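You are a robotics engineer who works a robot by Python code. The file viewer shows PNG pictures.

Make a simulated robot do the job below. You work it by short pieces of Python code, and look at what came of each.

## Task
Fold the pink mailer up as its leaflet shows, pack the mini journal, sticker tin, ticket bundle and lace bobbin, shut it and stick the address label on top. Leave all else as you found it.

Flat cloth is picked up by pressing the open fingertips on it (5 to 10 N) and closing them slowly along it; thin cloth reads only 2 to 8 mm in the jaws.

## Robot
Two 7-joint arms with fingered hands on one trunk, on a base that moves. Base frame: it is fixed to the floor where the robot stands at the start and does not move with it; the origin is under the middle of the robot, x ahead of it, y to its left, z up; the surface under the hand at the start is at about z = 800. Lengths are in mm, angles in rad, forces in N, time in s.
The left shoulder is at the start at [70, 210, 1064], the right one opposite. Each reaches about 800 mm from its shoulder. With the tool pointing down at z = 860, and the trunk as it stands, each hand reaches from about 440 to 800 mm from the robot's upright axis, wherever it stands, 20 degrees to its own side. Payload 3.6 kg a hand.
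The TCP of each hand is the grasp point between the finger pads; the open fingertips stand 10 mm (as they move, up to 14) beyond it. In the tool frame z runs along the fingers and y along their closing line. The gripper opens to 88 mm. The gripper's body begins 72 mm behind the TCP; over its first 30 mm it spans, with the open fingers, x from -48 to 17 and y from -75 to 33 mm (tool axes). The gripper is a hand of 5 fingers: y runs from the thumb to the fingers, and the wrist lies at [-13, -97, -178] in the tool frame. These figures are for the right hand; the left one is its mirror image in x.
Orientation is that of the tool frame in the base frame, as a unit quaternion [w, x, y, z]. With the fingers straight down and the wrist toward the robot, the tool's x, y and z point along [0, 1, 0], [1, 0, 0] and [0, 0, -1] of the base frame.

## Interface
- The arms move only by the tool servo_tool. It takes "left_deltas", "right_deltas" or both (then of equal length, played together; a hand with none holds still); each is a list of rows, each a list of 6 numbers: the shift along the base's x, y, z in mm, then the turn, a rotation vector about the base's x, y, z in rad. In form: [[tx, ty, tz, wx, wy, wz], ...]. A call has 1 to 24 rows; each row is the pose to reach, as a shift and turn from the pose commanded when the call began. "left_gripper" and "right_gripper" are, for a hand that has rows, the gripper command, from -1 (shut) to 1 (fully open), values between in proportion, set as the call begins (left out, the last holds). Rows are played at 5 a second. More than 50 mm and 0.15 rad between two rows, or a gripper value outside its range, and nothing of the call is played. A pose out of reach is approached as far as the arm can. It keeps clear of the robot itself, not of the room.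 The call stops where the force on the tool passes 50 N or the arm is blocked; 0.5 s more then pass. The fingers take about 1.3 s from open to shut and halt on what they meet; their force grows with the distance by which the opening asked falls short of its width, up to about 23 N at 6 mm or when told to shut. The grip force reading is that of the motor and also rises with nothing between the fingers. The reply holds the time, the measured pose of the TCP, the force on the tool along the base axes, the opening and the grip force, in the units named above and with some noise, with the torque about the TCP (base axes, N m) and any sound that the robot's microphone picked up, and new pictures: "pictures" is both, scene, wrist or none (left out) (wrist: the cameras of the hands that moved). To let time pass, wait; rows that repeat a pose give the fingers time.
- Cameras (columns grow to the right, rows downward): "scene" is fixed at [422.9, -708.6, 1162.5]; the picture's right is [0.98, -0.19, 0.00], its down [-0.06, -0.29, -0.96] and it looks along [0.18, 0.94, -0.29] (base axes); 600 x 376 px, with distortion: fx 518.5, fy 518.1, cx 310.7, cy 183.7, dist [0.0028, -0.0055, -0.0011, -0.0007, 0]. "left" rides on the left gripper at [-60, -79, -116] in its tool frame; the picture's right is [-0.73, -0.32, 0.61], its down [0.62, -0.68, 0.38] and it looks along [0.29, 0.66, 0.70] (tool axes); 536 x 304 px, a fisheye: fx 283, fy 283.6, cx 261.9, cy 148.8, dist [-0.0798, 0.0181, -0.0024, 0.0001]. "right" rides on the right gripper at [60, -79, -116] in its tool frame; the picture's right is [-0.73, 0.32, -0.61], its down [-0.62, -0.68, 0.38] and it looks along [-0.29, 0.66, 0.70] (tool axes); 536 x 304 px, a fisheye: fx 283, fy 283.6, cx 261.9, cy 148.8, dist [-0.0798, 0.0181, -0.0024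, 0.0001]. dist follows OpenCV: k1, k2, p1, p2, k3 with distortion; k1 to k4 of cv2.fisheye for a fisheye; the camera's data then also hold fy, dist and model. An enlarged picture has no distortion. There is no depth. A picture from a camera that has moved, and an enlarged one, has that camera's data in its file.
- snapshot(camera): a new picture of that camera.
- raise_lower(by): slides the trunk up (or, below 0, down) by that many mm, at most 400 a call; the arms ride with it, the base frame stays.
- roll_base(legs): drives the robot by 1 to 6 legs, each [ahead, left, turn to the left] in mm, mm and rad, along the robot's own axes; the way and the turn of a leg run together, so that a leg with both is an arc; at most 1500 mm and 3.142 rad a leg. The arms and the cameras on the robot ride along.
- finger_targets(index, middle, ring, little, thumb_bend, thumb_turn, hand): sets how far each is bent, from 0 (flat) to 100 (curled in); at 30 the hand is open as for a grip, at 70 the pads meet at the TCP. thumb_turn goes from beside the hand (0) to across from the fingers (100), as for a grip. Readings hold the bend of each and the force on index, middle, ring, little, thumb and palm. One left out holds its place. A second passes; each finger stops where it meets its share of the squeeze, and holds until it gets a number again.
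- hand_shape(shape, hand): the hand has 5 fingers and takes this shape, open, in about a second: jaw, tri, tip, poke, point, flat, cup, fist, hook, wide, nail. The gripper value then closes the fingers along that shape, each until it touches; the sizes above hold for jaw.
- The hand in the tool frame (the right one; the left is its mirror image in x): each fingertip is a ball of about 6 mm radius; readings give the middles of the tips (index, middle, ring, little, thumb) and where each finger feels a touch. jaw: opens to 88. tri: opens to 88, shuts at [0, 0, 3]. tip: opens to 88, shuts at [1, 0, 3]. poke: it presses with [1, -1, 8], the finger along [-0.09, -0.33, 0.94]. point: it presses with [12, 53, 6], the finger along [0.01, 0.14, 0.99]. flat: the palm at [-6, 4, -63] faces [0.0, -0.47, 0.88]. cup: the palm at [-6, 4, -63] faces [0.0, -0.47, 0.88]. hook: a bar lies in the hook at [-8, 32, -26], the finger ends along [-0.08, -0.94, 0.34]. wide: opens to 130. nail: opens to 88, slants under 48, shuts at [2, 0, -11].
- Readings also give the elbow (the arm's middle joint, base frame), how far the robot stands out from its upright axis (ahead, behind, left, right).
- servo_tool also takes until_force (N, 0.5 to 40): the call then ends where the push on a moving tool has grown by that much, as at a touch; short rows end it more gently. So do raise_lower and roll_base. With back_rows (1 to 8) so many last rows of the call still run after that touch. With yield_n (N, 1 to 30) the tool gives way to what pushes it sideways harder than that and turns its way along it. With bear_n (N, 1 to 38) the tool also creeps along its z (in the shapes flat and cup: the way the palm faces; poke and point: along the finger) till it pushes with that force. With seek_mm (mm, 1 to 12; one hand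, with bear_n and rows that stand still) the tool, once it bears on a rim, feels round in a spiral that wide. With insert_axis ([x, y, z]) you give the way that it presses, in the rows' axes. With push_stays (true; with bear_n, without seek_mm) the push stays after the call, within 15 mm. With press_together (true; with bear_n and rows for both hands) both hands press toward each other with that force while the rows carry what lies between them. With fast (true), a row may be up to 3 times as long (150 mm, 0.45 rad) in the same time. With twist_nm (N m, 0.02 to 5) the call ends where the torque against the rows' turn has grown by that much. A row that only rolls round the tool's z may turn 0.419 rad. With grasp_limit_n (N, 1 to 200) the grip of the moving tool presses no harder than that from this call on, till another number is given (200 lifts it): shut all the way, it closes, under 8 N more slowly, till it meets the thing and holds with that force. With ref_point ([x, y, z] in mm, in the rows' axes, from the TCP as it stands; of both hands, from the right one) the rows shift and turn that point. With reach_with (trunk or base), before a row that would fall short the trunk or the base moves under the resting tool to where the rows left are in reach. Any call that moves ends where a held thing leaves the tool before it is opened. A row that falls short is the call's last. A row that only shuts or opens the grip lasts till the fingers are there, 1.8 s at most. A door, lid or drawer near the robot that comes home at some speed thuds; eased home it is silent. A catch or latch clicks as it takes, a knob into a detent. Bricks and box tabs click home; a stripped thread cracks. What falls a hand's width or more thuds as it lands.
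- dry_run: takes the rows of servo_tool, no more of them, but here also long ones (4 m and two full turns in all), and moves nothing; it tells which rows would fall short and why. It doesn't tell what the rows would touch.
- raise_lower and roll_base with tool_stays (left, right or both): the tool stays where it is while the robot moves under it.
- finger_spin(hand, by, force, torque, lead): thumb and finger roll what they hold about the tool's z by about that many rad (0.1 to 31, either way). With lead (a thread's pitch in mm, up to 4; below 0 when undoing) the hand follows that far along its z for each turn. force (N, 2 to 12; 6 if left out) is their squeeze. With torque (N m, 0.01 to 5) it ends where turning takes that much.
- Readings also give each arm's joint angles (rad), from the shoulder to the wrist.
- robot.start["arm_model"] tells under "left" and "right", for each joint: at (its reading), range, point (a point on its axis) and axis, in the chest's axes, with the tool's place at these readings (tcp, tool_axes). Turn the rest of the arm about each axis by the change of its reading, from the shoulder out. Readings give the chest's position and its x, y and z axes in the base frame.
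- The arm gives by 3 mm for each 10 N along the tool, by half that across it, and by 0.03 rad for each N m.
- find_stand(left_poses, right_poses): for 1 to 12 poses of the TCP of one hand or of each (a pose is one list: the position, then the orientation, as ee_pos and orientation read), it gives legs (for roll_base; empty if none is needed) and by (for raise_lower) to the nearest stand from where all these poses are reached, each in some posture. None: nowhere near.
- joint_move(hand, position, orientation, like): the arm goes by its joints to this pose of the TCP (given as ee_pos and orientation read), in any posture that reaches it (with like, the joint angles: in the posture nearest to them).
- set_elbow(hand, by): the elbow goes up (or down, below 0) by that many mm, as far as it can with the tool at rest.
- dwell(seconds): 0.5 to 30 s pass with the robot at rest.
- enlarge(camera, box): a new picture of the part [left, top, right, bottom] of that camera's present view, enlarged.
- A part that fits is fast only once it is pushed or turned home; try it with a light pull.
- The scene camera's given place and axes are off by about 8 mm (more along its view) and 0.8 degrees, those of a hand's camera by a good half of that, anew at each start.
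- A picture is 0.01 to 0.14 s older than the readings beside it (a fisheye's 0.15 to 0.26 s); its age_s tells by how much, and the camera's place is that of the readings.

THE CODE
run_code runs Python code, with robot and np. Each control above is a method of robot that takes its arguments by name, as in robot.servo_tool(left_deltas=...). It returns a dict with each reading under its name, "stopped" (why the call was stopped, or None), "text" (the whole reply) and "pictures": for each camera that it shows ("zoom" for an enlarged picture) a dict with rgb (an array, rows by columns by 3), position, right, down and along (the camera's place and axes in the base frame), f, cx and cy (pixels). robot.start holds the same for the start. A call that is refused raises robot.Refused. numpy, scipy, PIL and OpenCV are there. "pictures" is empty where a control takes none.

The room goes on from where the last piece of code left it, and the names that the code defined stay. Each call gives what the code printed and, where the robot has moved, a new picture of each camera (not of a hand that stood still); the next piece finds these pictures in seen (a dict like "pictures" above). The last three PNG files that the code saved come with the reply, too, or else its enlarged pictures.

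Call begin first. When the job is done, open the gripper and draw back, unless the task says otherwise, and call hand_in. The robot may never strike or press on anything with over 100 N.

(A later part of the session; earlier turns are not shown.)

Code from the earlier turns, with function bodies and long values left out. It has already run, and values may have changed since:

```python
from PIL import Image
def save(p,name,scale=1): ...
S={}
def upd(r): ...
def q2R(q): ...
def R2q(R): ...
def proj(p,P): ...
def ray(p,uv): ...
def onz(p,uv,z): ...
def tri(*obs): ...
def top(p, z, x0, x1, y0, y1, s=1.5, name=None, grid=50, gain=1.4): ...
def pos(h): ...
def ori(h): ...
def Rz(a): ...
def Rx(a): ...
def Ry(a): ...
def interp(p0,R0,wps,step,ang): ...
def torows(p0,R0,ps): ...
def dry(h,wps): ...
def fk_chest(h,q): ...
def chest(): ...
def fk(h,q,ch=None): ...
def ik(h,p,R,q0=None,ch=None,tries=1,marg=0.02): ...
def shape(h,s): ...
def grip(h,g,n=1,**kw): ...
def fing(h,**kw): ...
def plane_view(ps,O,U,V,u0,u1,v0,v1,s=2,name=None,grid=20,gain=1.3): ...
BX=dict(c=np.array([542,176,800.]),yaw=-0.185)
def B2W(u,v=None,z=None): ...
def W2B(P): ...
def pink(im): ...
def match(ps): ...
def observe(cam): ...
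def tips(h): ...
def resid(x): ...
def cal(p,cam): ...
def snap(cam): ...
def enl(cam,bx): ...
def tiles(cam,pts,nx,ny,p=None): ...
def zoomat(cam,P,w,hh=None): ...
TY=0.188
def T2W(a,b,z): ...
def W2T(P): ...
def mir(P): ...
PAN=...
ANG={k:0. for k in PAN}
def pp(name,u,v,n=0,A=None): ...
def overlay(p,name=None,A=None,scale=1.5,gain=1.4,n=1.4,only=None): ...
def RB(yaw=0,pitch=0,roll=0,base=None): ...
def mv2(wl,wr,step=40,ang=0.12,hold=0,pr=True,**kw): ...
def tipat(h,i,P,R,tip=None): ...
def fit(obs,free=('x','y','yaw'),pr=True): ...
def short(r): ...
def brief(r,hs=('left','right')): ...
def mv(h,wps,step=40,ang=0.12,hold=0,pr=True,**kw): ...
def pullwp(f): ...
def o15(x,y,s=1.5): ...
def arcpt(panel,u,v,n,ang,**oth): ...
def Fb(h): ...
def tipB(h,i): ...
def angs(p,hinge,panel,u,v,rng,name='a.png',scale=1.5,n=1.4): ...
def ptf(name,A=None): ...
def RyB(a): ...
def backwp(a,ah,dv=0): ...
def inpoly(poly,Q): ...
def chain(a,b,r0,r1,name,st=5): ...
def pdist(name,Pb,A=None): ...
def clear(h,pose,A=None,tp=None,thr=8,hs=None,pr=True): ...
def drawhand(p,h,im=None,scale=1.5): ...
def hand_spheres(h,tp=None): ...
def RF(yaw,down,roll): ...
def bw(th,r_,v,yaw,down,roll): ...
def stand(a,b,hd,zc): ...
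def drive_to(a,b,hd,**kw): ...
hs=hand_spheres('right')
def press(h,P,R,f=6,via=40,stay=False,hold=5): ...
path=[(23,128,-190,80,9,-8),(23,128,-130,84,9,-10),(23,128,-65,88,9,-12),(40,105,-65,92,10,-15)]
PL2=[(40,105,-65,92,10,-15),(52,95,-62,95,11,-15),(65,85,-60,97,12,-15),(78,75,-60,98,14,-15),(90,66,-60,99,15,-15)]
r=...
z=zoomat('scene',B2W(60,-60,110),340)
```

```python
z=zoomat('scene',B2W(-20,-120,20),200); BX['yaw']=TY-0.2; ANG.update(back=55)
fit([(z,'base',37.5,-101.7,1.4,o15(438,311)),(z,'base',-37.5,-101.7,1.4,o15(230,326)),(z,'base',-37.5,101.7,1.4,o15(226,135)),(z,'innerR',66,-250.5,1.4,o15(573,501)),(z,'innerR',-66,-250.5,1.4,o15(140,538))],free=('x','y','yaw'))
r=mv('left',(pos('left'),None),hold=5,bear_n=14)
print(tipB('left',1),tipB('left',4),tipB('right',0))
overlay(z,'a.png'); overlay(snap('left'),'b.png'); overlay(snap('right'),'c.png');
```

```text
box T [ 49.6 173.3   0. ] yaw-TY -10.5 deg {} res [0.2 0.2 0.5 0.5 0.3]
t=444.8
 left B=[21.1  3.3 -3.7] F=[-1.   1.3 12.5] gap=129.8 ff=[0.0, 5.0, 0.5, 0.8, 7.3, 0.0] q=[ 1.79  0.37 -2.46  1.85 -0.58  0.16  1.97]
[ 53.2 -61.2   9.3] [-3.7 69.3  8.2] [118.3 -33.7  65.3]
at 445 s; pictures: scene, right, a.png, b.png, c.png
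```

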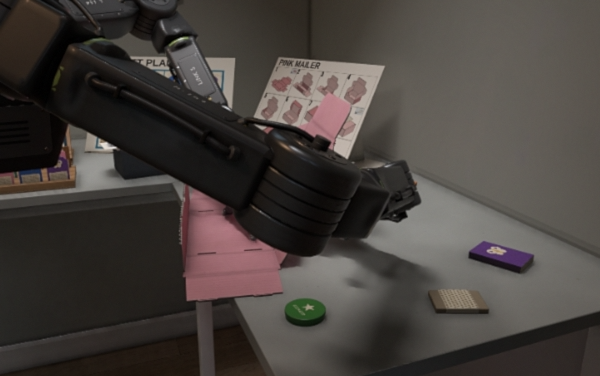

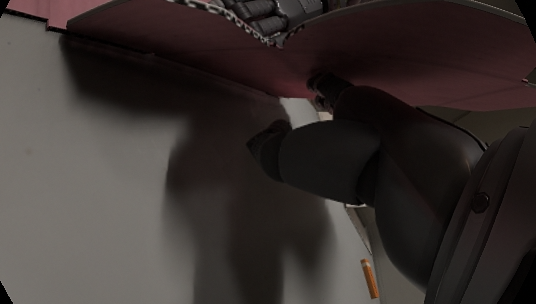

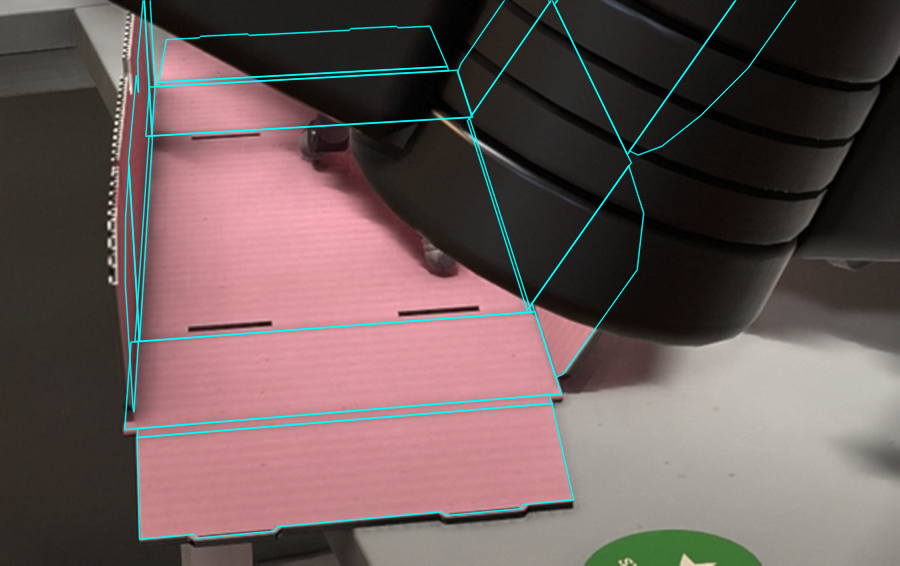

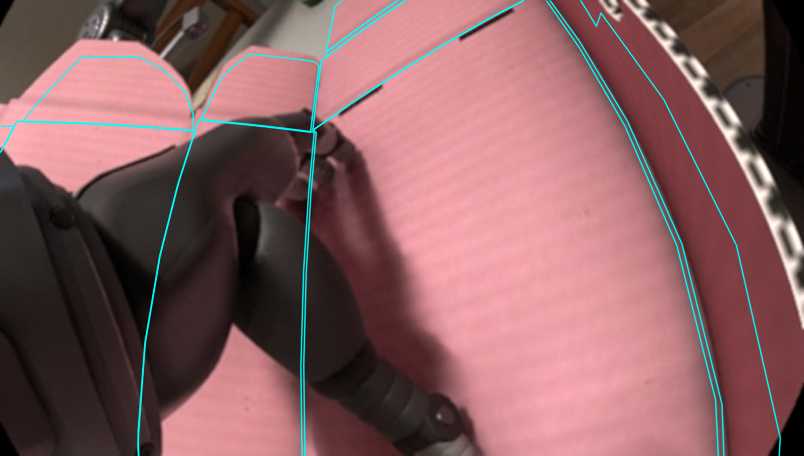

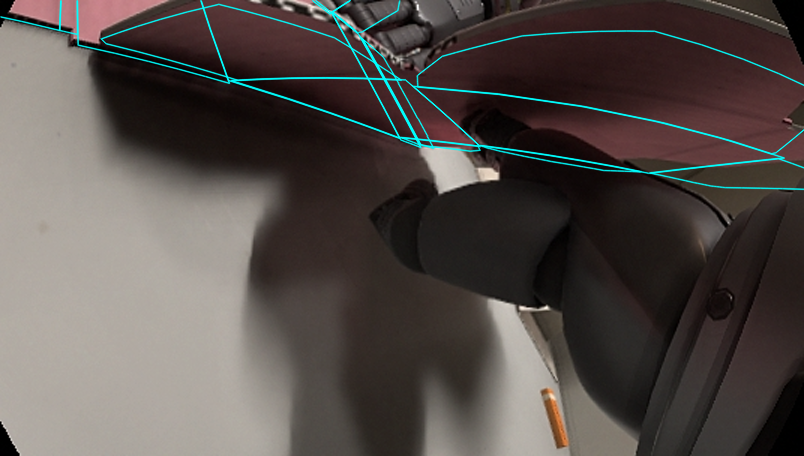

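```python
def mv(h,wps,step=40,ang=0.12,hold=0,pr=True,**kw):
    if isinstance(wps,tuple): wps=[wps]
    p0,R0=pos(h),ori(h); ps=interp(p0,R0,wps,step,ang); ps+= [ps[-1]]*hold
    if 'g' in kw: kw[h+'_gripper']=kw.pop('g')
    while ps:
        ch,ps=ps[:24],ps[24:]
        r=upd(robot.servo_tool(**{h+'_deltas':torows(p0,R0,ch)},**kw))
        p0,R0=ch[-1]
        if r['stopped'] or short(r): break
    odd=r['stopped'] and 'as much as was asked' not in r['stopped']
    if pr or short(r) or odd: brief(r,(h,))
    if short(r): raise RuntimeError('short')
    if odd: raise RuntimeError('stopped')
    return r
tipF=[10,81,-20.5]
def bw(th,r_,v,yaw,down,roll,tip=tipF):
    P=np.array([71.3,v,1.4])+Ry(-np.radians(th))@np.array([r_,0,-7.5]); return tipat('right',0,B2W(P),RF(yaw,down,roll),tip)
r=mv('right',[bw(45,95,-45,108,13,-15),bw(28,115,-70,102,10,-12)],step=10,ang=0.06)
r=mv('right',[bw(28,115,-190,95,10,-8)],step=15,ang=0.06)
r=mv('right',(pos('right')+Rz(BX['yaw'])@[-30,-10,90],None))
r=mv('left',(pos('left')+Rz(BX['yaw'])@[-10,0,100],None),pr=False)
shape('right','flat');shape('right','flat')
for i in range(3): fing('right',thumb_bend=0,thumb_turn=0)
print(S['right_fingertips'])
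ANG.update(back=40,lid=-6)
z=zoomat('scene',B2W(60,-60,80),340); overlay(z,'a.png'); overlay(snap('left'),'b.png'); overlay(snap('right'),'c.png');
```

```text
t=447.2
 right B=[ 211.  -122.4   -4.5] F=[ 0.5 -0.2 -0.2] gap=39.7 ff=[0.0, 0.0, 0.0, 0.1, 0.0, 0.0] q=[ 0.8   0.86 -1.13  1.32  2.41 -0.86 -1.83]
t=449.6
 right B=[ 201.1 -249.2   -7.9] F=[-0.2 -0.3 -0.4] gap=39.8 ff=[0.1, 0.0, 0.0, 0.0, 0.0, 0.0] q=[ 0.59  1.15 -1.02  1.42  2.58 -0.9  -1.92]
t=450.8
 right B=[ 169.5 -257.8   83.6] F=[-0.3 -0.6  1.1] gap=39.8 ff=[0.0, 0.0, 0.0, 0.0, 0.0, 0.0] q=[ 0.59  1.39 -0.94  1.75  2.61 -0.83 -1.75]
[[10.4, 80.2, -21.0], [-9.5, 90.0, -15.7], [-27.5, 82.5, -19.6], [-45.4, 64.6, -30.0], [90.4, -39.6, -74.5]]
at 458 s; pictures: scene, right, left, a.png, b.png, c.png
```

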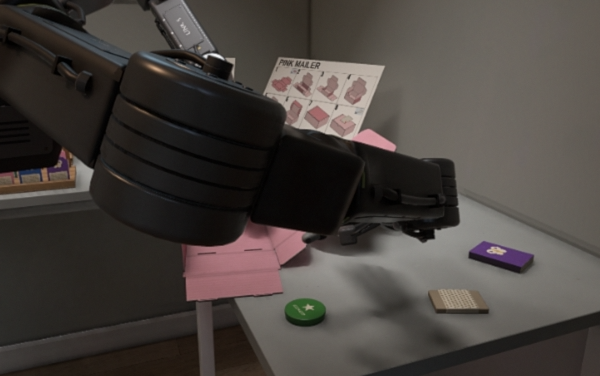

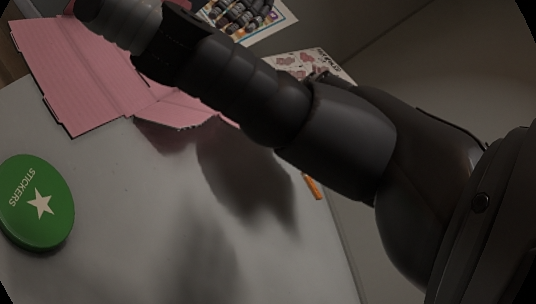

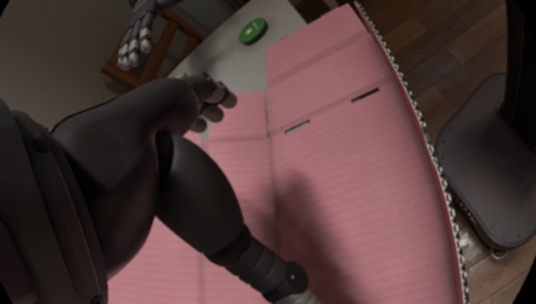

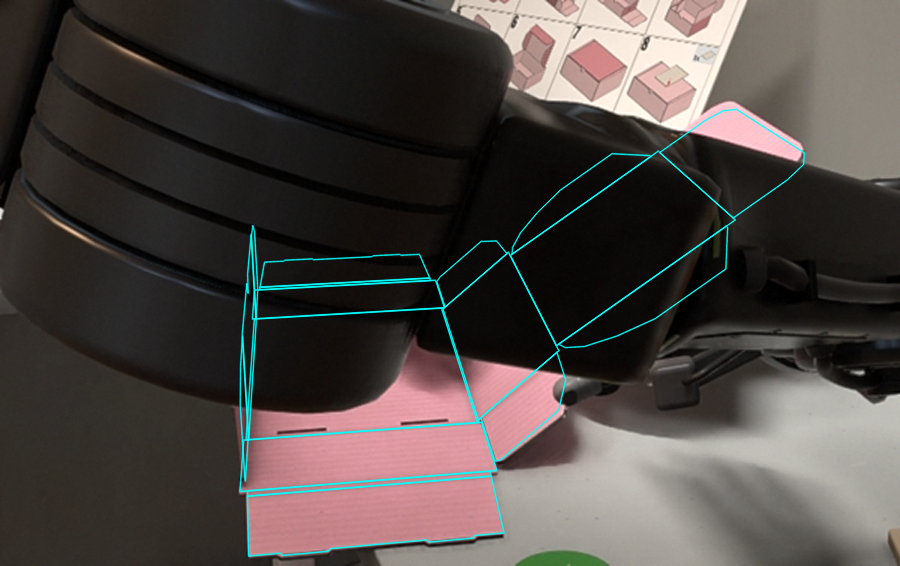

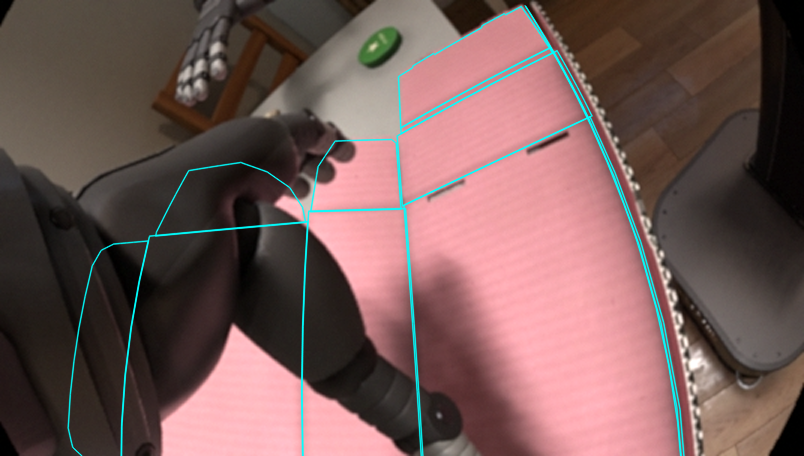

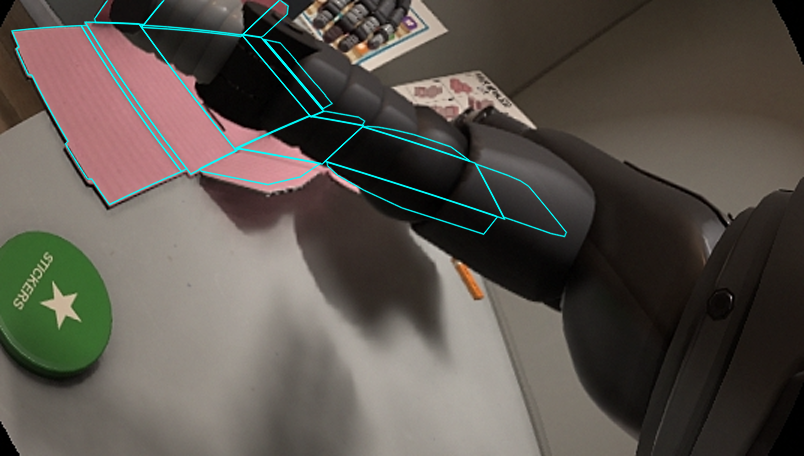

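```python
hs=hand_spheres('right')
def snug(h,pose,panel,A,hs,names=None,side=-1,others=()):
    "shift pose along panel normal so the hand just touches its outer (side=-1) or inner face"
    P,r,nm=hs; p,R=pose; Rp,t=ptf(panel,A); Pb=((p+P@R.T)-BX['c'])@Rz(BX['yaw']); Q=(Pb-t)@Rp
    m=inpoly(np.array(PAN[panel][3]),Q)
    for o in others: m|=inpoly(np.array(PAN[o][3]),Q)
    if names: m&=np.array([any(n.startswith(x) for x in names) for n in nm])
    d=side*(Q[:,2]-1.4)-1.4-r; i=np.where(m)[0][np.argmin(d[m])]
    return (p-Rz(BX['yaw'])@Rp[:,2]*side*d[i],R),nm[i],np.round(Q[i,:2])
PL=[(29,138,-70,98,7,25),(45,120,-70,100,8,55),(60,105,-70,102,10,80),(75,92,-70,102,12,88),(90,80,-70,102,14,85),(105,72,-70,102,15,72),(118,68,-70,102,16,60),(130,66,-70,102,17,48)]
WP={}
for w in PL:
    A=dict(ANG,back=w[0],lid=0); ps,n_,q_=snug('right',bw(*w),'back',A,hs,others=('lid',)); WP[w[0]]=ps
    print(w[0],n_,q_,ik('right',*ps)); clear('right',ps,A if w[0]>36 else ANG,hs=hs,thr=4)
```

```text
29 indexM [219. -97.] (np.float64(0.0), array([ 0.66,  0.74, -0.85,  1.18,  2.26, -1.12, -1.18]))
{}
45 indexD [191. -71.] (np.float64(0.0), array([ 0.65,  0.86, -0.94,  1.4 ,  2.4 , -1.12, -0.68]))
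{'lid/indexD': -0.0, 'lid/indexM': 1.2, 'wingR/indexM': 1.7, 'wingR/palm': 2.2, 'wingR/indexP': 2.3, 'lid/indexP': 3.5}
60 indexD [177. -71.] (np.float64(0.0), array([ 0.59,  0.93, -0.93,  1.56,  2.47, -1.11, -0.26]))
{'lid/indexD': 0.0}
75 indexD [164. -71.] (np.float64(0.0), array([ 0.52,  0.98, -0.92,  1.71,  2.46, -1.03, -0.09]))
{'lid/indexD': -0.0}
90 indexD [152. -71.] (np.float64(0.0), array([ 0.45,  1.01, -0.88,  1.81,  2.37, -0.97, -0.08]))
{'lid/indexD': 0.0, 'back/middleD': 2.4}
105 indexD [144. -71.] (np.float64(0.0), array([ 0.46,  1.03, -0.93,  1.86,  2.3 , -0.9 , -0.25]))
{'lid/indexD': 0.0, 'back/middleD': 1.1, 'back/indexD': 1.4, 'back/ringD': 3.5}
118 indexD [140. -71.] (np.float64(0.0), array([ 0.43,  1.03, -0.91,  1.9 ,  2.18, -0.87, -0.37]))
{'back/indexD': 0.0, 'lid/indexD': 0.0, 'back/middleD': 0.2, 'back/ringD': 2.7}
130 middleD [117. -61.] (np.float64(0.0), array([ 0.41,  1.04, -0.91,  1.93,  2.06, -0.83, -0.48]))
{'back/middleD': -0.0, 'back/indexD': 0.3, 'lid/indexD': 0.6, 'back/ringD': 2.7}
at 458 s; pictures: none, as the robot has not moved
```

```python
press('left',B2W(-5,0,-3),RB(-86,0.9),16,via=60,stay=True)
p_in,R_in=WP[29]; dv=Rz(BX['yaw'])@[0,1,0]
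r=mv('right',[(p_in-dv*115+[0,0,50],R_in),(p_in-dv*110,R_in),(p_in,R_in)],step=15,ang=0.1,hold=1)
for th in(45,60,75,90):
    r=mv('right',[WP[th]],step=8,ang=0.1,hold=2,pr=False); print(th,tipB('right',0),Fb('right'),S['right_finger forces'],Fb('left'),W2B(pos('left')).round(1),W2T(S['right_elbow']).round())
    if Fb('left')[2]<9: break
ANG.update(back=th,lid=0)
z=zoomat('scene',B2W(60,-60,110),340); overlay(z,'a.png'); overlay(snap('left'),'b.png'); overlay(snap('right'),'c.png');
```

```text
t=462.3
 left B=[-6.1  0.1 -4.3] F=[-1.8  2.  16.7] gap=130.4 ff=[0.0, 7.7, 0.0, 0.0, 8.9, 0.0] q=[ 1.74  0.41 -2.4   1.84 -0.6   0.36  1.74]
t=467.3
 right B=[ 186.3 -132.8   -0.7] F=[0.3 0.4 0. ] gap=138.3 ff=[0.0, 0.1, 0.0, 0.1, 0.1, 0.1] q=[ 0.79  0.81 -1.11  1.18  2.48 -1.04 -1.28]
45 [162.2 -67.9  81.4] [ 1.1 -0.2 -0.3] [0.7, 0.1, 0.0, 0.1, 0.0, 0.0] [-2.9 -0.6 16.1] [-4.  -0.9 -4.9] [ -16. -308.  201.]
60 [134.  -70.4  89.2] [1.4 0.3 1. ] [1.3, 0.0, 0.1, 0.0, 0.0, 0.0] [-2.6  0.6 17.8] [-3.9 -0.8 -4.7] [ -37. -324.  203.]
75 [109.7 -69.7  89.2] [ 1.8  1.  -0.2] [2.3, 0.1, 0.1, 0.0, 0.0, 0.0] [-2.5 -1.6 15.3] [-3.8 -1.  -4.7] [ -46. -340.  211.]
90 [ 81.3 -71.   83.1] [ 2.5 -0.1  1.6] [2.1, 0.8, 0.1, 0.0, 0.0, 0.0] [-2.3 -0.1 15.9] [-3.9 -0.8 -4.7] [ -55. -349.  215.]
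at 475 s; pictures: scene, right, left, a.png, b.png, c.png
```

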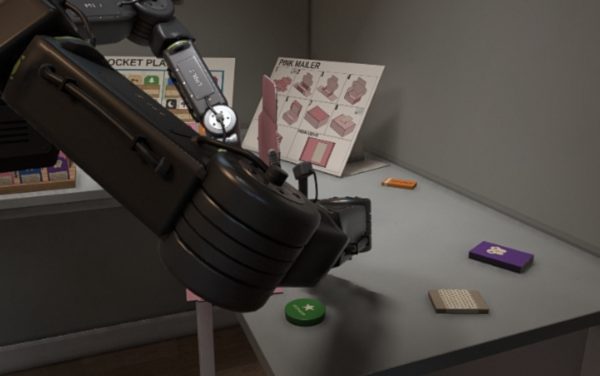

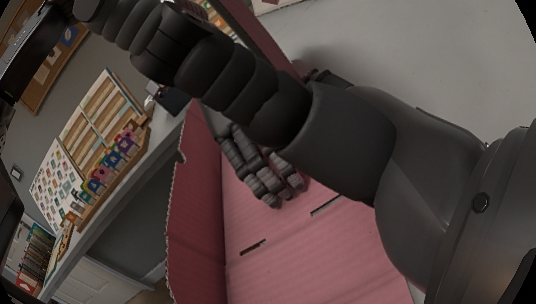

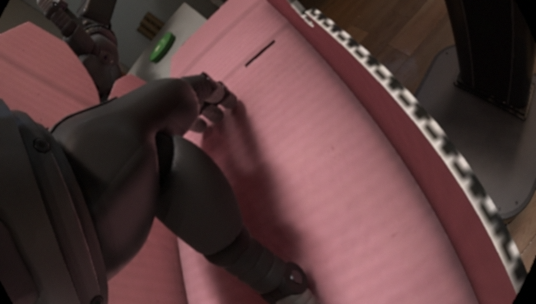

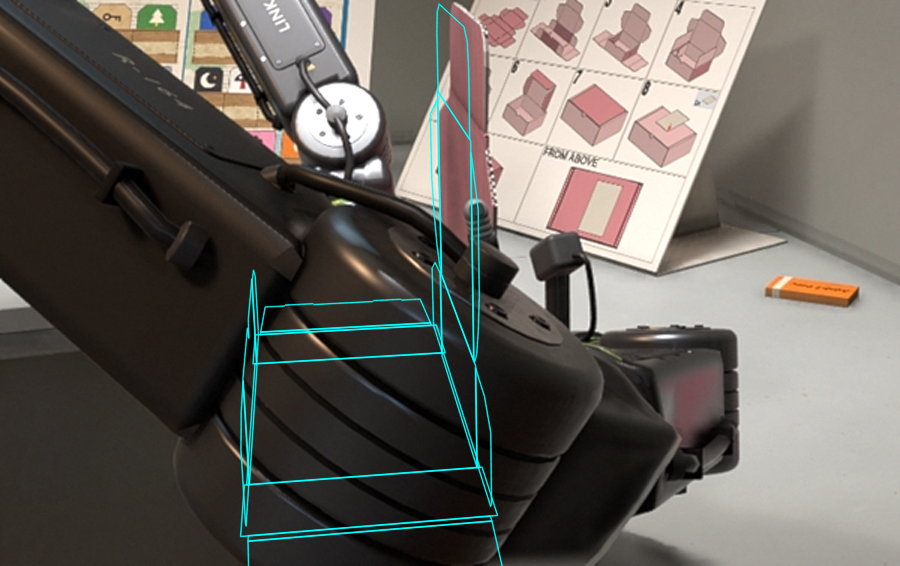

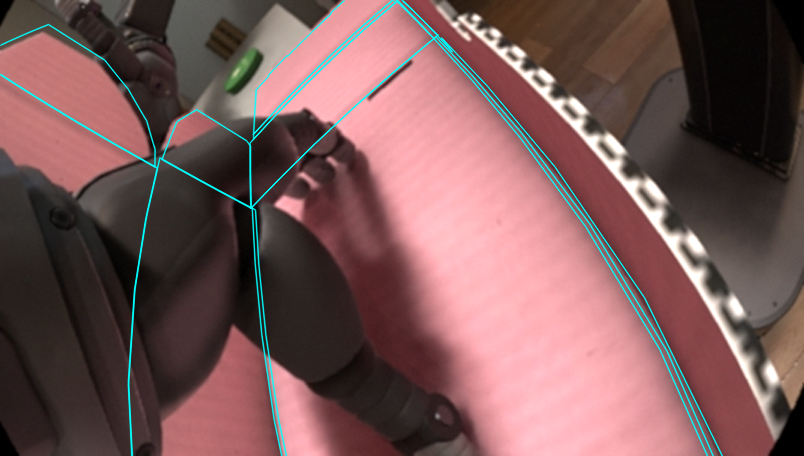

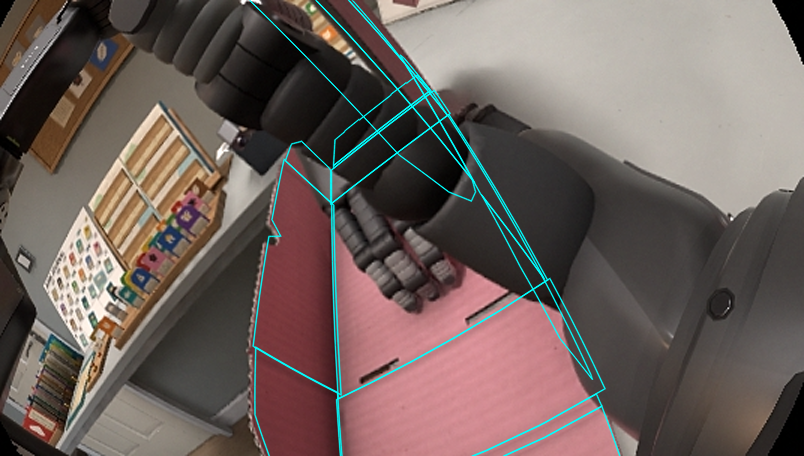

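```python
r=mv('right',[WP[75],WP[60],WP[45]],step=12,ang=0.1,hold=1)
hl=hand_spheres('left')
for u,v,yaw,roll in[(-25,165,-90,0),(-30,150,-90,0),(-30,165,-85,0),(-25,150,-90,10),(-25,150,-90,-10),(-20,140,-85,-15),(-30,175,-90,0)]:
    ps=(B2W(u,v,-4),RB(yaw,0.3,roll)); print(u,v,yaw,roll,np.round(Rz(BX['yaw']).T@ps[1][:,2],2),ik('left',*ps)[0],end=' '); 
    res=clear('left',ps,dict(ANG,back=130,lid=5),hs=hl,thr=8,pr=False); print({k:x for k,x in res.items() if not k.startswith(('base','table','sideL','stripL','innerL'))})
ANG.update(back=58,lid=-3)
z=zoomat('scene',B2W(60,-60,110),340); overlay(z,'a.png');
```

```text
t=478.1
 right B=[ 121.3 -132.9   40.6] F=[-0.1  0.2 -0.5] gap=139.1 ff=[0.1, 0.0, 0.0, 0.0, 0.0, 0.0] q=[ 0.68  0.87 -0.99  1.39  2.44 -1.11 -0.7 ]
-25 165 -90 0 [-0.   -0.01 -1.  ] 0.0 {'wingL/palm': 2.3, 'wingL/littleP': 3.8, 'wingL/littleM': 5.9, 'wingL/ringP': 7.8}
-30 150 -90 0 [-0.   -0.01 -1.  ] 0.0 {'wingL/palm': -4.8, 'wingL/littleP': 1.2}
-30 165 -85 0 [ 0.   -0.01 -1.  ] 0.0 {'wingL/palm': 4.8, 'wingL/littleP': 5.9, 'wingL/littleM': 6.9}
-25 150 -90 10 [ 0.17 -0.01 -0.98] 0.0 {'wingL/palm': -5.6, 'wingL/littleP': 2.4}
-25 150 -90 -10 [-0.17 -0.01 -0.98] 0.0 {'wingL/palm': -5.2, 'bearL/palm': -1.2, 'bearL/littleP': -0.0, 'wingL/ringP': 3.3, 'wingL/littleP': 3.3, 'back/littleP': 3.7, 'back/littleM': 4.2, 'bearL/littleM': 4.2, 'wingL/littleM': 6.2, 'lid/littleP': 7.6, 'lid/littleM': 7.6}
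-20 140 -85 -15 [-0.26 -0.03 -0.97] 0.0 {'bearL/palm': -10.0, 'wingL/palm': -9.5, 'bearL/littleP': -8.0, 'back/littleP': -4.3, 'back/littleM': -2.8, 'wingL/ringP': -1.2, 'bearL/littleM': -0.2, 'bearL/ringP': 0.1, 'back/ringP': 1.9, 'back/palm': 3.8, 'wingL/middleP': 4.5, 'back/littleD': 4.8, 'lid/ringP': 5.8}
-30 175 -90 0 [-0.   -0.01 -1.  ] 0.0 {}
at 478 s; pictures: scene, right, a.png
```

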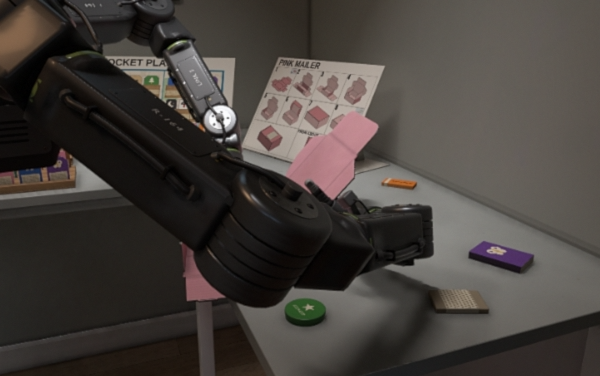

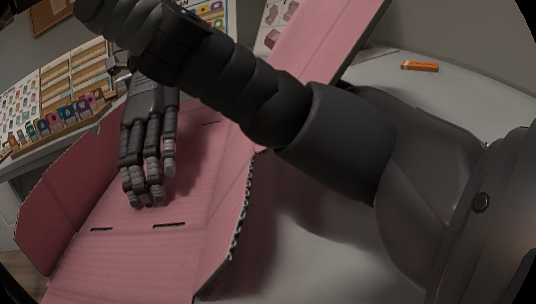

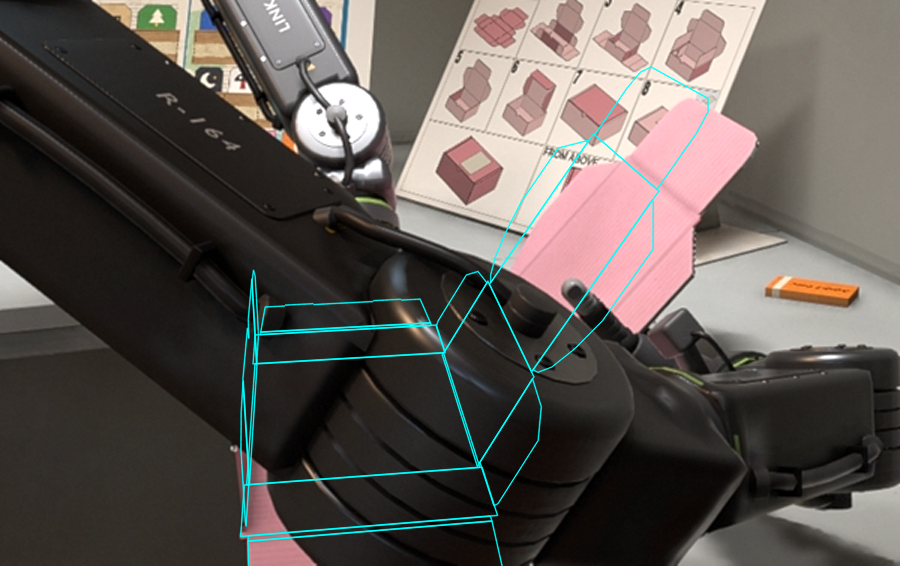

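```python
r=mv('left',[(pos('left')+[0,0,40],None),(B2W(-25,168,45),RB(-87,0.3))],step=20,pr=False)
press('left',B2W(-28,170,-3),RB(-87,0.3),20,via=30,stay=True)
PL=[(45,120,-60,102,8,55),(60,105,-55,105,10,80),(75,92,-50,107,12,88),(90,80,-50,108,14,85),(100,74,-50,108,15,78),(110,70,-50,108,15,68),(120,67,-50,108,16,58),(125,66,-50,108,17,53),(130,66,-50,108,17,48),(134,66,-50,108,17,44)]
WP={}
for w in PL:
    A=dict(ANG,back=w[0],lid=0); ps,n_,q_=snug('right',bw(*w),'back',A,hs,others=('lid',)); WP[w[0]]=ps
for th in(60,75,90,100,110):
    r=mv('right',[WP[th]],step=8,ang=0.1,hold=2,pr=False); print(th,tipB('right',0),Fb('right'),S['right_finger forces'],Fb('left'),S['left_finger forces'],W2B(pos('left')).round(1),W2T(S['right_elbow']).round())
    if Fb('left')[2]<9: break
ANG.update(back=th,lid=0)
z=zoomat('scene',B2W(60,-60,110),340); overlay(z,'a.png'); overlay(snap('left'),'b.png'); overlay(snap('right'),'c.png');
```

```text
t=485.7
 left B=[-28.1 168.7  -4.8] F=[-1.7  3.5 20.2] gap=129.4 ff=[0.2, 11.6, 0.0, 0.0, 7.4, 0.1] q=[ 1.6   0.88 -2.18  1.67 -0.78  0.85  1.49]
60 [129.6 -55.8  86.9] [ 1.  -1.2  0.6] [0.8, 0.0, 0.0, 0.0, 0.1, 0.1] [-3.   0.7 19.9] [0.0, 11.6, 0.0, 0.1, 9.3, 0.0] [-28.3 168.6  -4.4] [ -21. -308.  192.]
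75 [108.6 -50.6  89.2] [ 2.3 -5.7  1.6] [1.5, 0.1, 0.0, 0.0, 5.2, 0.1] [-2.8  1.2 19.8] [0.0, 12.6, 0.0, 0.1, 6.8, 0.1] [-28.5 166.4  -4.5] [ -24. -321.  203.]
90 [ 83.6 -50.6  84.5] [ 2.1 -5.9  3.6] [1.9, 0.6, 0.1, 0.1, 5.7, 0.0] [-1.8  3.  20.2] [0.0, 12.9, 0.1, 0.0, 7.3, 0.1] [-28.4 166.6  -4.2] [ -31. -325.  207.]
100 [ 68.9 -47.9  77.1] [ 3.1 -2.7  2.9] [2.4, 1.8, 0.0, 0.0, 1.8, 0.0] [-1.5  1.1 20.5] [0.0, 12.5, 0.0, 0.1, 7.3, 0.1] [-28.4 166.5  -4.3] [ -33. -327.  208.]
t=493.9
 right B=[  16.3 -120.5   52.2] F=[3.2 0.1 0.9] gap=139.4 ff=[1.5, 0.8, 0.0, 0.0, 0.0, 0.0] q=[ 0.67  0.97 -1.14  1.77  2.35 -0.96 -0.34]
  stopped in row 5 (right hand): the held thing left the tool; the commanded pose is now the measured one
Traceback (most recent call last):
  File "code72", line 9, in <module>
    r=mv('right',[WP[th]],step=8,ang=0.1,hold=2,pr=False); print(th,tipB('right',0),Fb('right'),S['right_finger forces'],Fb('left'),S['left_finger forces'],W2B(pos('left')).round(1),W2T(S['right_elbow']).round())
  File "code68", line 14, in mv
    if odd: raise RuntimeError('stopped')
            ^^^^^^^^^^^^^^^^^^^^^^^^^^^^^
RuntimeError: stopped
at 494 s; pictures: scene, right, left
```

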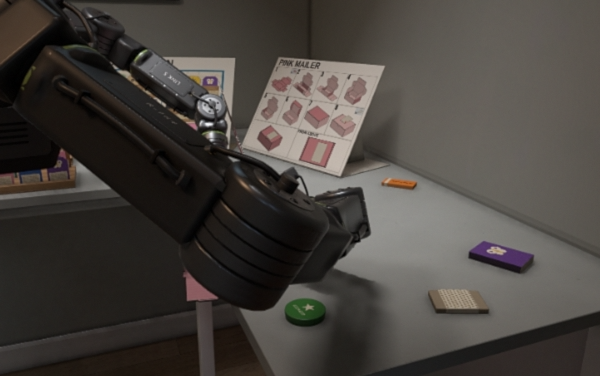

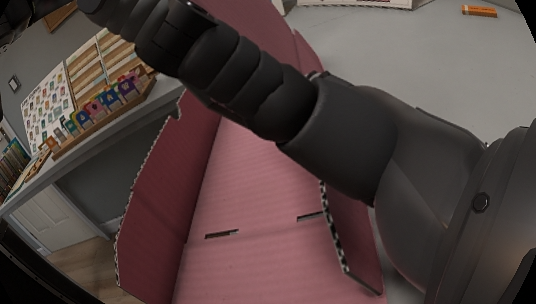

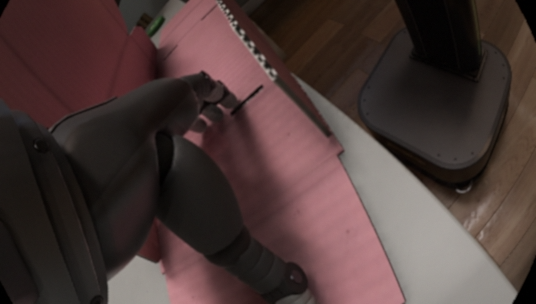

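```python
brief(r if False else upd(robot.dwell(seconds=0.5)))
ANG.update(back=108,lid=0)
zl=zoomat('left',B2W(30,0,50),300); overlay(zl,'b.png'); zr=zoomat('right',B2W(30,-120,20),260); overlay(zr,'c.png');
```

```text
t=494.4
 left B=[-28.5 166.7  -4.3] F=[-2.6  0.1 19.7] gap=129.7 ff=[0.1, 12.4, 0.0, 0.0, 8.0, 0.0] q=[ 1.6   0.88 -2.18  1.67 -0.78  0.85  1.49]
 right B=[  16.2 -120.7   52.3] F=[ 1.7 -0.   0.4] gap=138.2 ff=[1.2, 0.9, 0.0, 0.0, 0.1, 0.0] q=[ 0.67  0.97 -1.14  1.77  2.35 -0.96 -0.34]
at 494 s; pictures: scene, b.png, c.png
```

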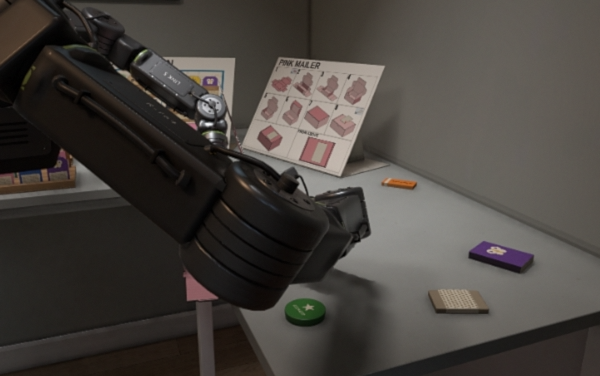

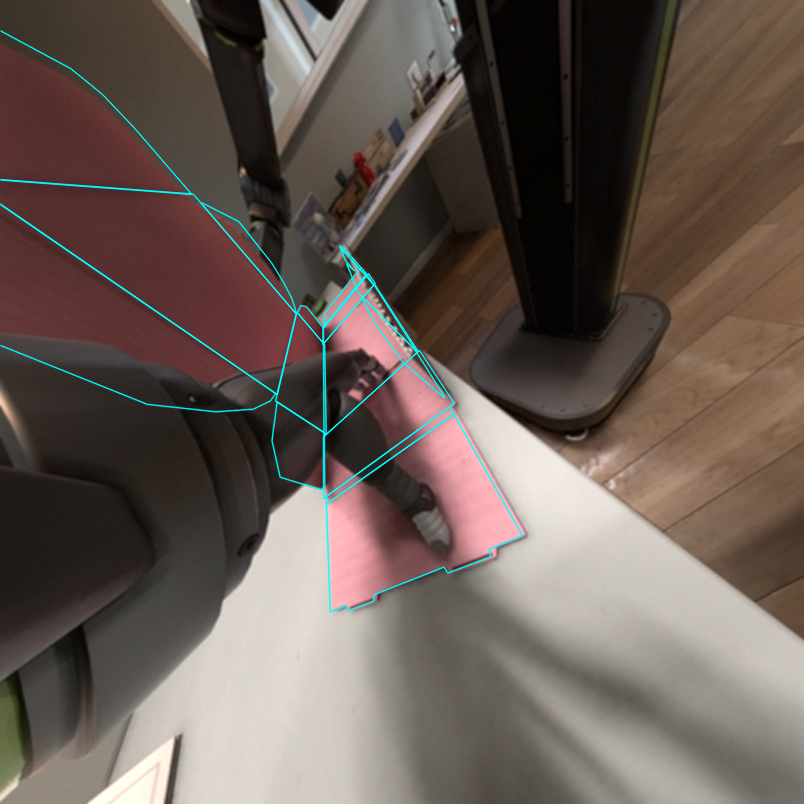

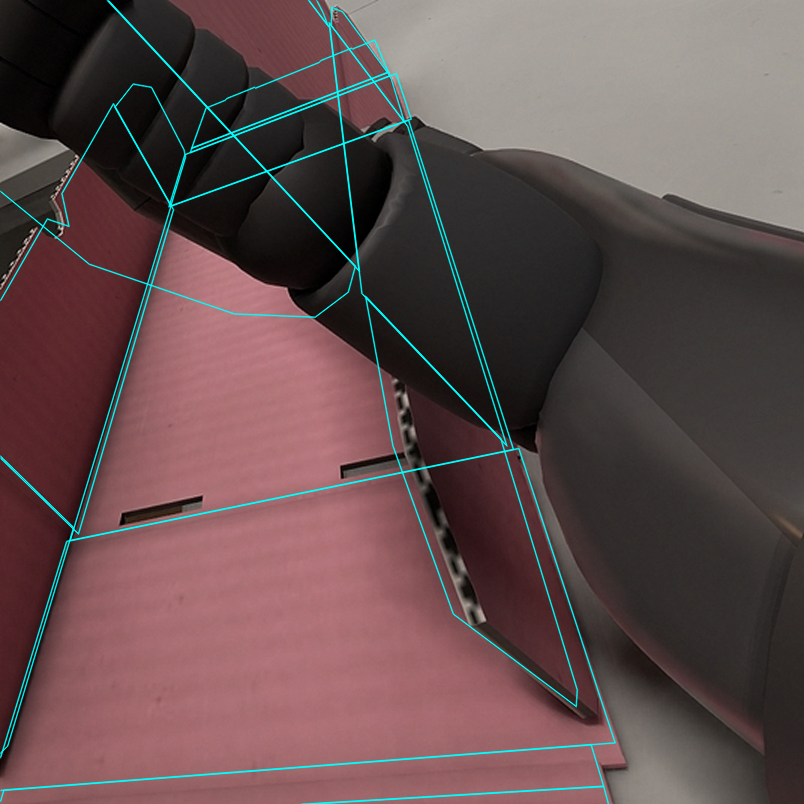

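```python
PL=[(60,105,-62,105,10,80),(75,92,-62,107,12,88),(90,80,-62,108,14,85),(100,74,-62,108,15,78),(110,70,-60,108,15,68),(120,67,-58,108,16,58),(125,66,-58,108,17,53),(131,66,-58,108,17,48)]
for w in PL:
    A=dict(ANG,back=w[0],lid=0); ps,n_,q_=snug('right',bw(*w),'back',A,hs,others=('lid',)); WP[w[0]]=ps
for th in(120,131):
    r=mv('right',[WP[th]],step=6,ang=0.1,hold=2,pr=False); print(th,tipB('right',0),Fb('right'),S['right_finger forces'],Fb('left'),S['left_finger forces'],W2B(pos('left')).round(1),W2T(S['right_elbow']).round())
ANG.update(back=128,lid=0)
zr=zoomat('right',B2W(30,-120,20),260); im=overlay(zr,'c.png'); angs(zr,'back','bearR',123,-172,range(100,140,5),'b.png',n=0)
overlay(zoomat('scene',B2W(0,-60,110),340),'a.png');
```

```text
120 [ 49.1 -55.8  64.8] [2.  0.7 1.4] [1.7, 1.2, 0.1, 0.0, 0.1, 0.0] [-2.6  0.  21. ] [0.0, 12.4, 0.1, 0.0, 7.8, 0.0] [-28.3 166.7  -4.2] [ -45. -333.  200.]
131 [ 36.6 -57.9  60.1] [2.6 0.9 2. ] [1.6, 1.6, 0.1, 0.0, 0.0, 0.0] [-2.4 -0.2 19.5] [0.0, 13.4, 0.0, 0.0, 6.7, 0.0] [-28.4 166.5  -4.3] [ -49. -339.  201.]
at 497 s; pictures: scene, right, c.png, b.png, a.png
```

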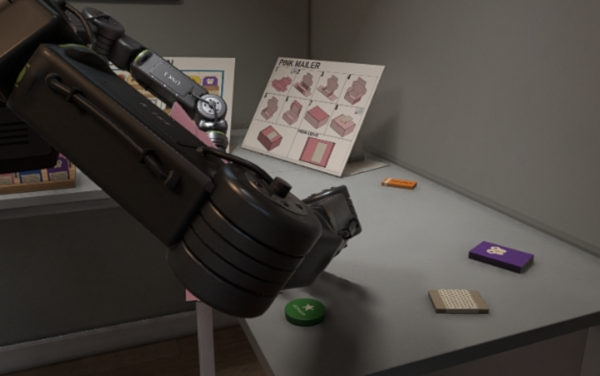

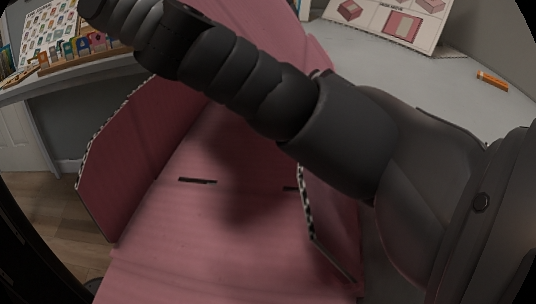

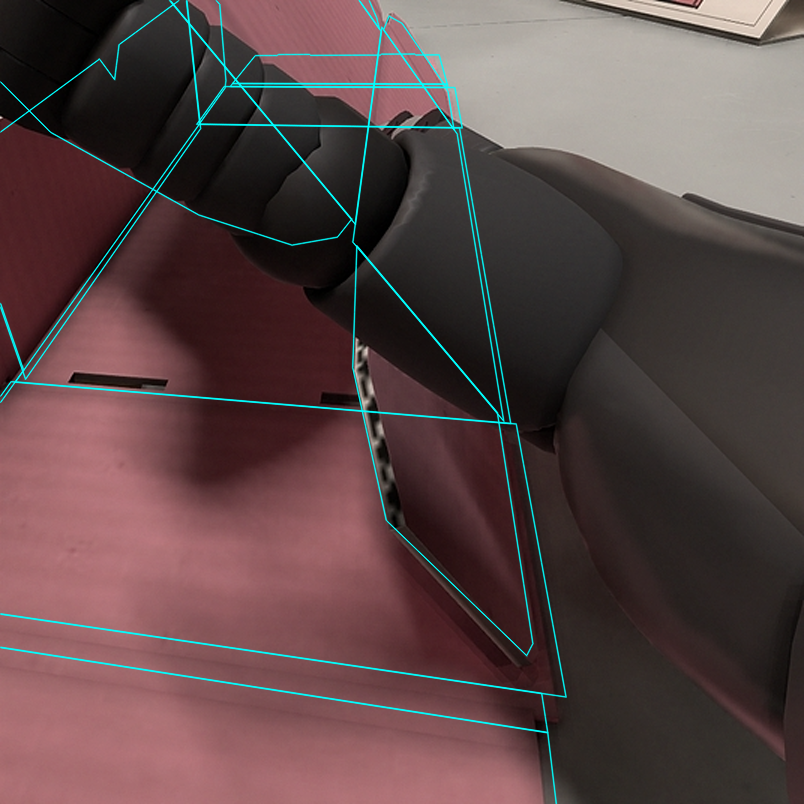

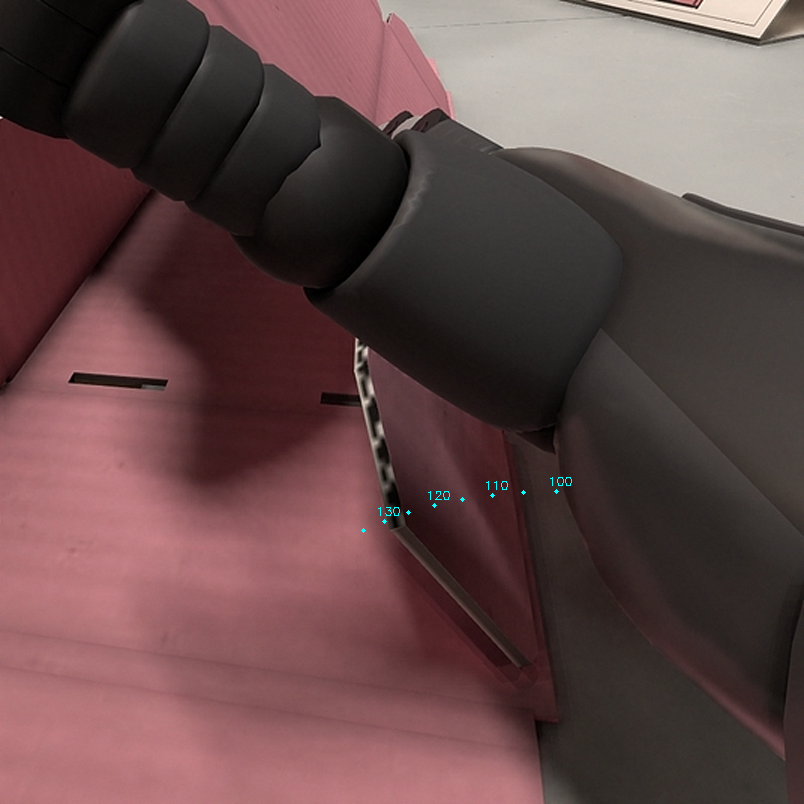

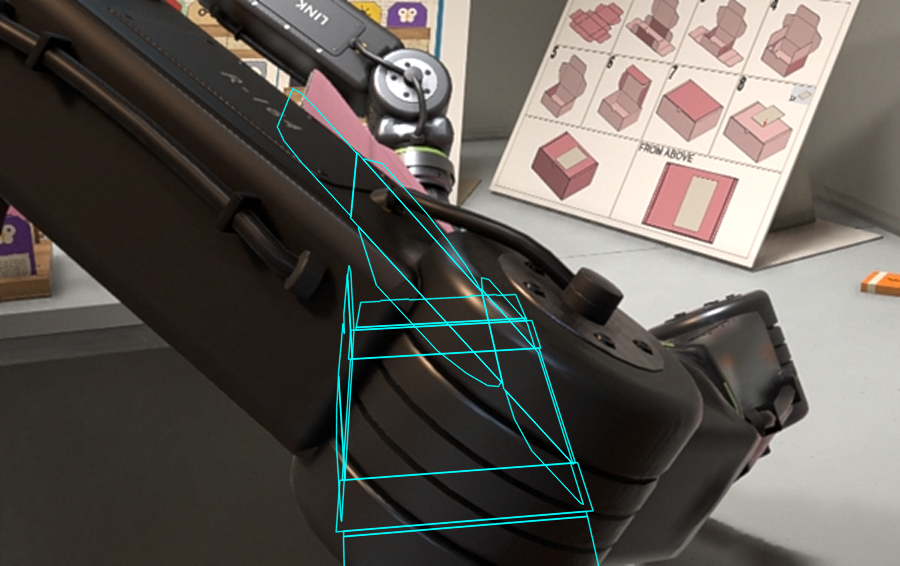

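```python
r=mv('right',[WP[th] for th in(120,110,100,90,75,60)],step=12,ang=0.12,hold=3)
ANG.update(back=85)
zr=zoomat('right',B2W(30,-120,20),260); im=overlay(zr,'c.png')
z=zoomat('scene',B2W(70,-60,140),240);overlay(z,'a.png');
```

```text
t=500.7
 right B=[  82.6 -129.7   75. ] F=[0.4 1.  0.2] gap=137.9 ff=[0.1, 0.0, 0.0, 0.0, 0.1, 0.0] q=[ 0.7   0.9  -1.05  1.5   2.52 -1.15 -0.3 ]
at 501 s; pictures: scene, right, c.png, a.png
```

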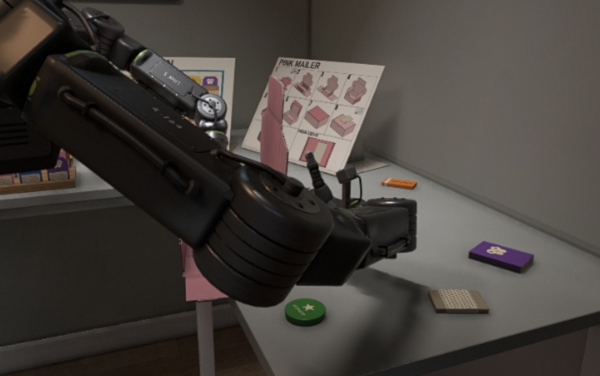

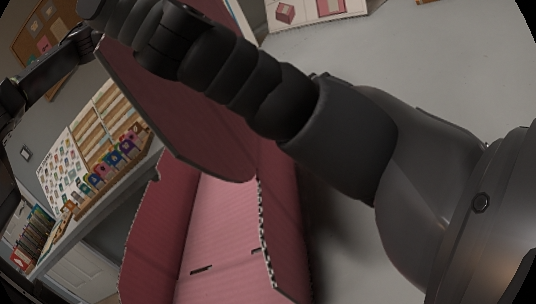

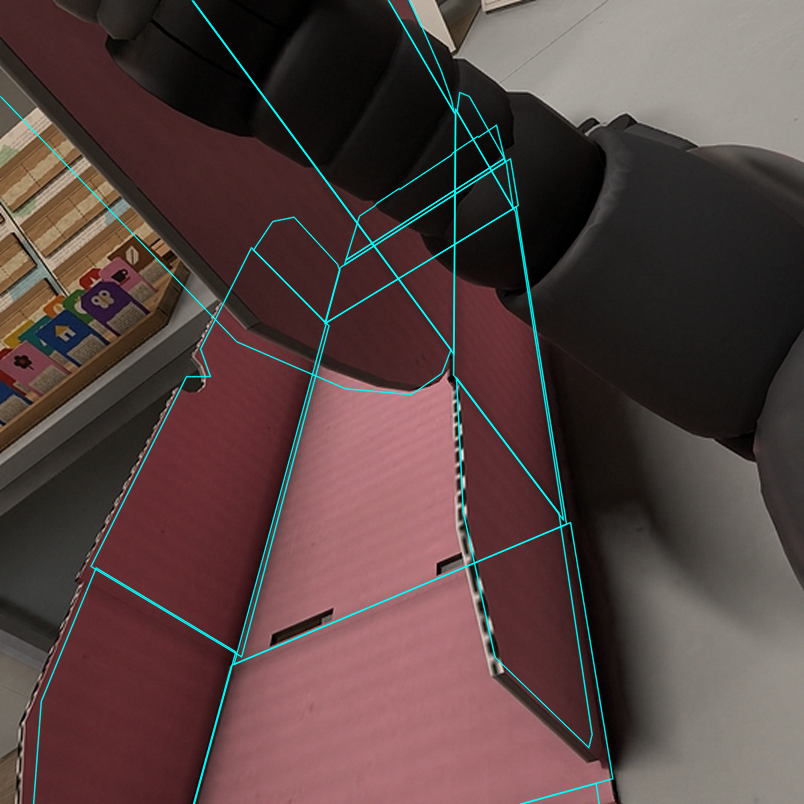

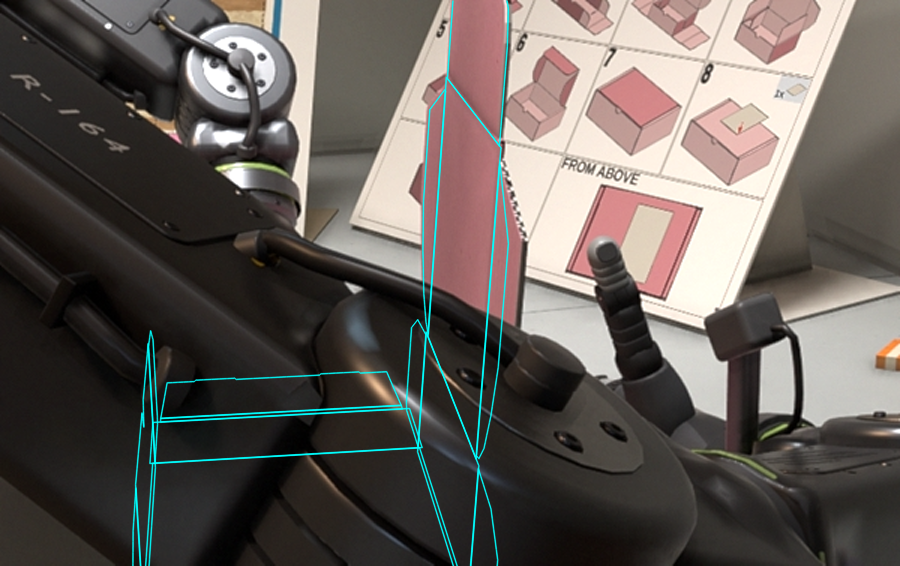

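```python
r=mv('right',[(pos('right')+Rz(BX['yaw'])@[10,-120,10],None),(pos('right')+Rz(BX['yaw'])@[-20,-150,90],None)],step=20)
r=mv('right',(B2W(30,-290,170),RB(70,0)),step=25); print(W2T(S['right_elbow']))
r=mv('left',[(pos('left')+[0,0,30],None),(B2W(-30,220,120),None)],step=25)
r=drive_to(-460,130,0,tool_stays='both'); brief(r)
r=upd(robot.raise_lower(by=1200-S['chest position'][2])); brief(r); print(W2T(S['left_elbow']),W2T(S['right_elbow']))
ANG.update(wingR=-6)
z=zoomat('scene',B2W(0,-30,100),340); overlay(z,'a.png');
```

```text
t=503.7
 right B=[  62.7 -278.8  166.3] F=[ 0.6  0.1 -0.3] gap=138.1 ff=[0.0, 0.1, 0.1, 0.1, 0.0, 0.1] q=[ 0.56  1.4  -0.9   1.74  2.79 -1.34 -0.39]
t=506.8
 right B=[  31.3 -290.4  168.5] F=[-0.2  0.   0.1] gap=138.4 ff=[0.0, 0.0, 0.1, 0.0, 0.0, 0.0] q=[ 0.68  1.92 -0.83  2.51  1.93 -0.67 -0.27]
  right hand out of reach, approached as far as the arm can: row 12 (row 12: joint 4 at its end (1 is at the shoulder); short by 4.0 mm and 0.105 rad)
Traceback (most recent call last):
  File "code76", line 3, in <module>
    r=mv('right',(B2W(30,-290,170),RB(70,0)),step=25); print(W2T(S['right_elbow']))
  File "code68", line 13, in mv
    if short(r): raise RuntimeError('short')
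                 ^^^^^^^^^^^^^^^^^^^^^^^^^^^
RuntimeError: short
at 507 s; pictures: scene, right
```

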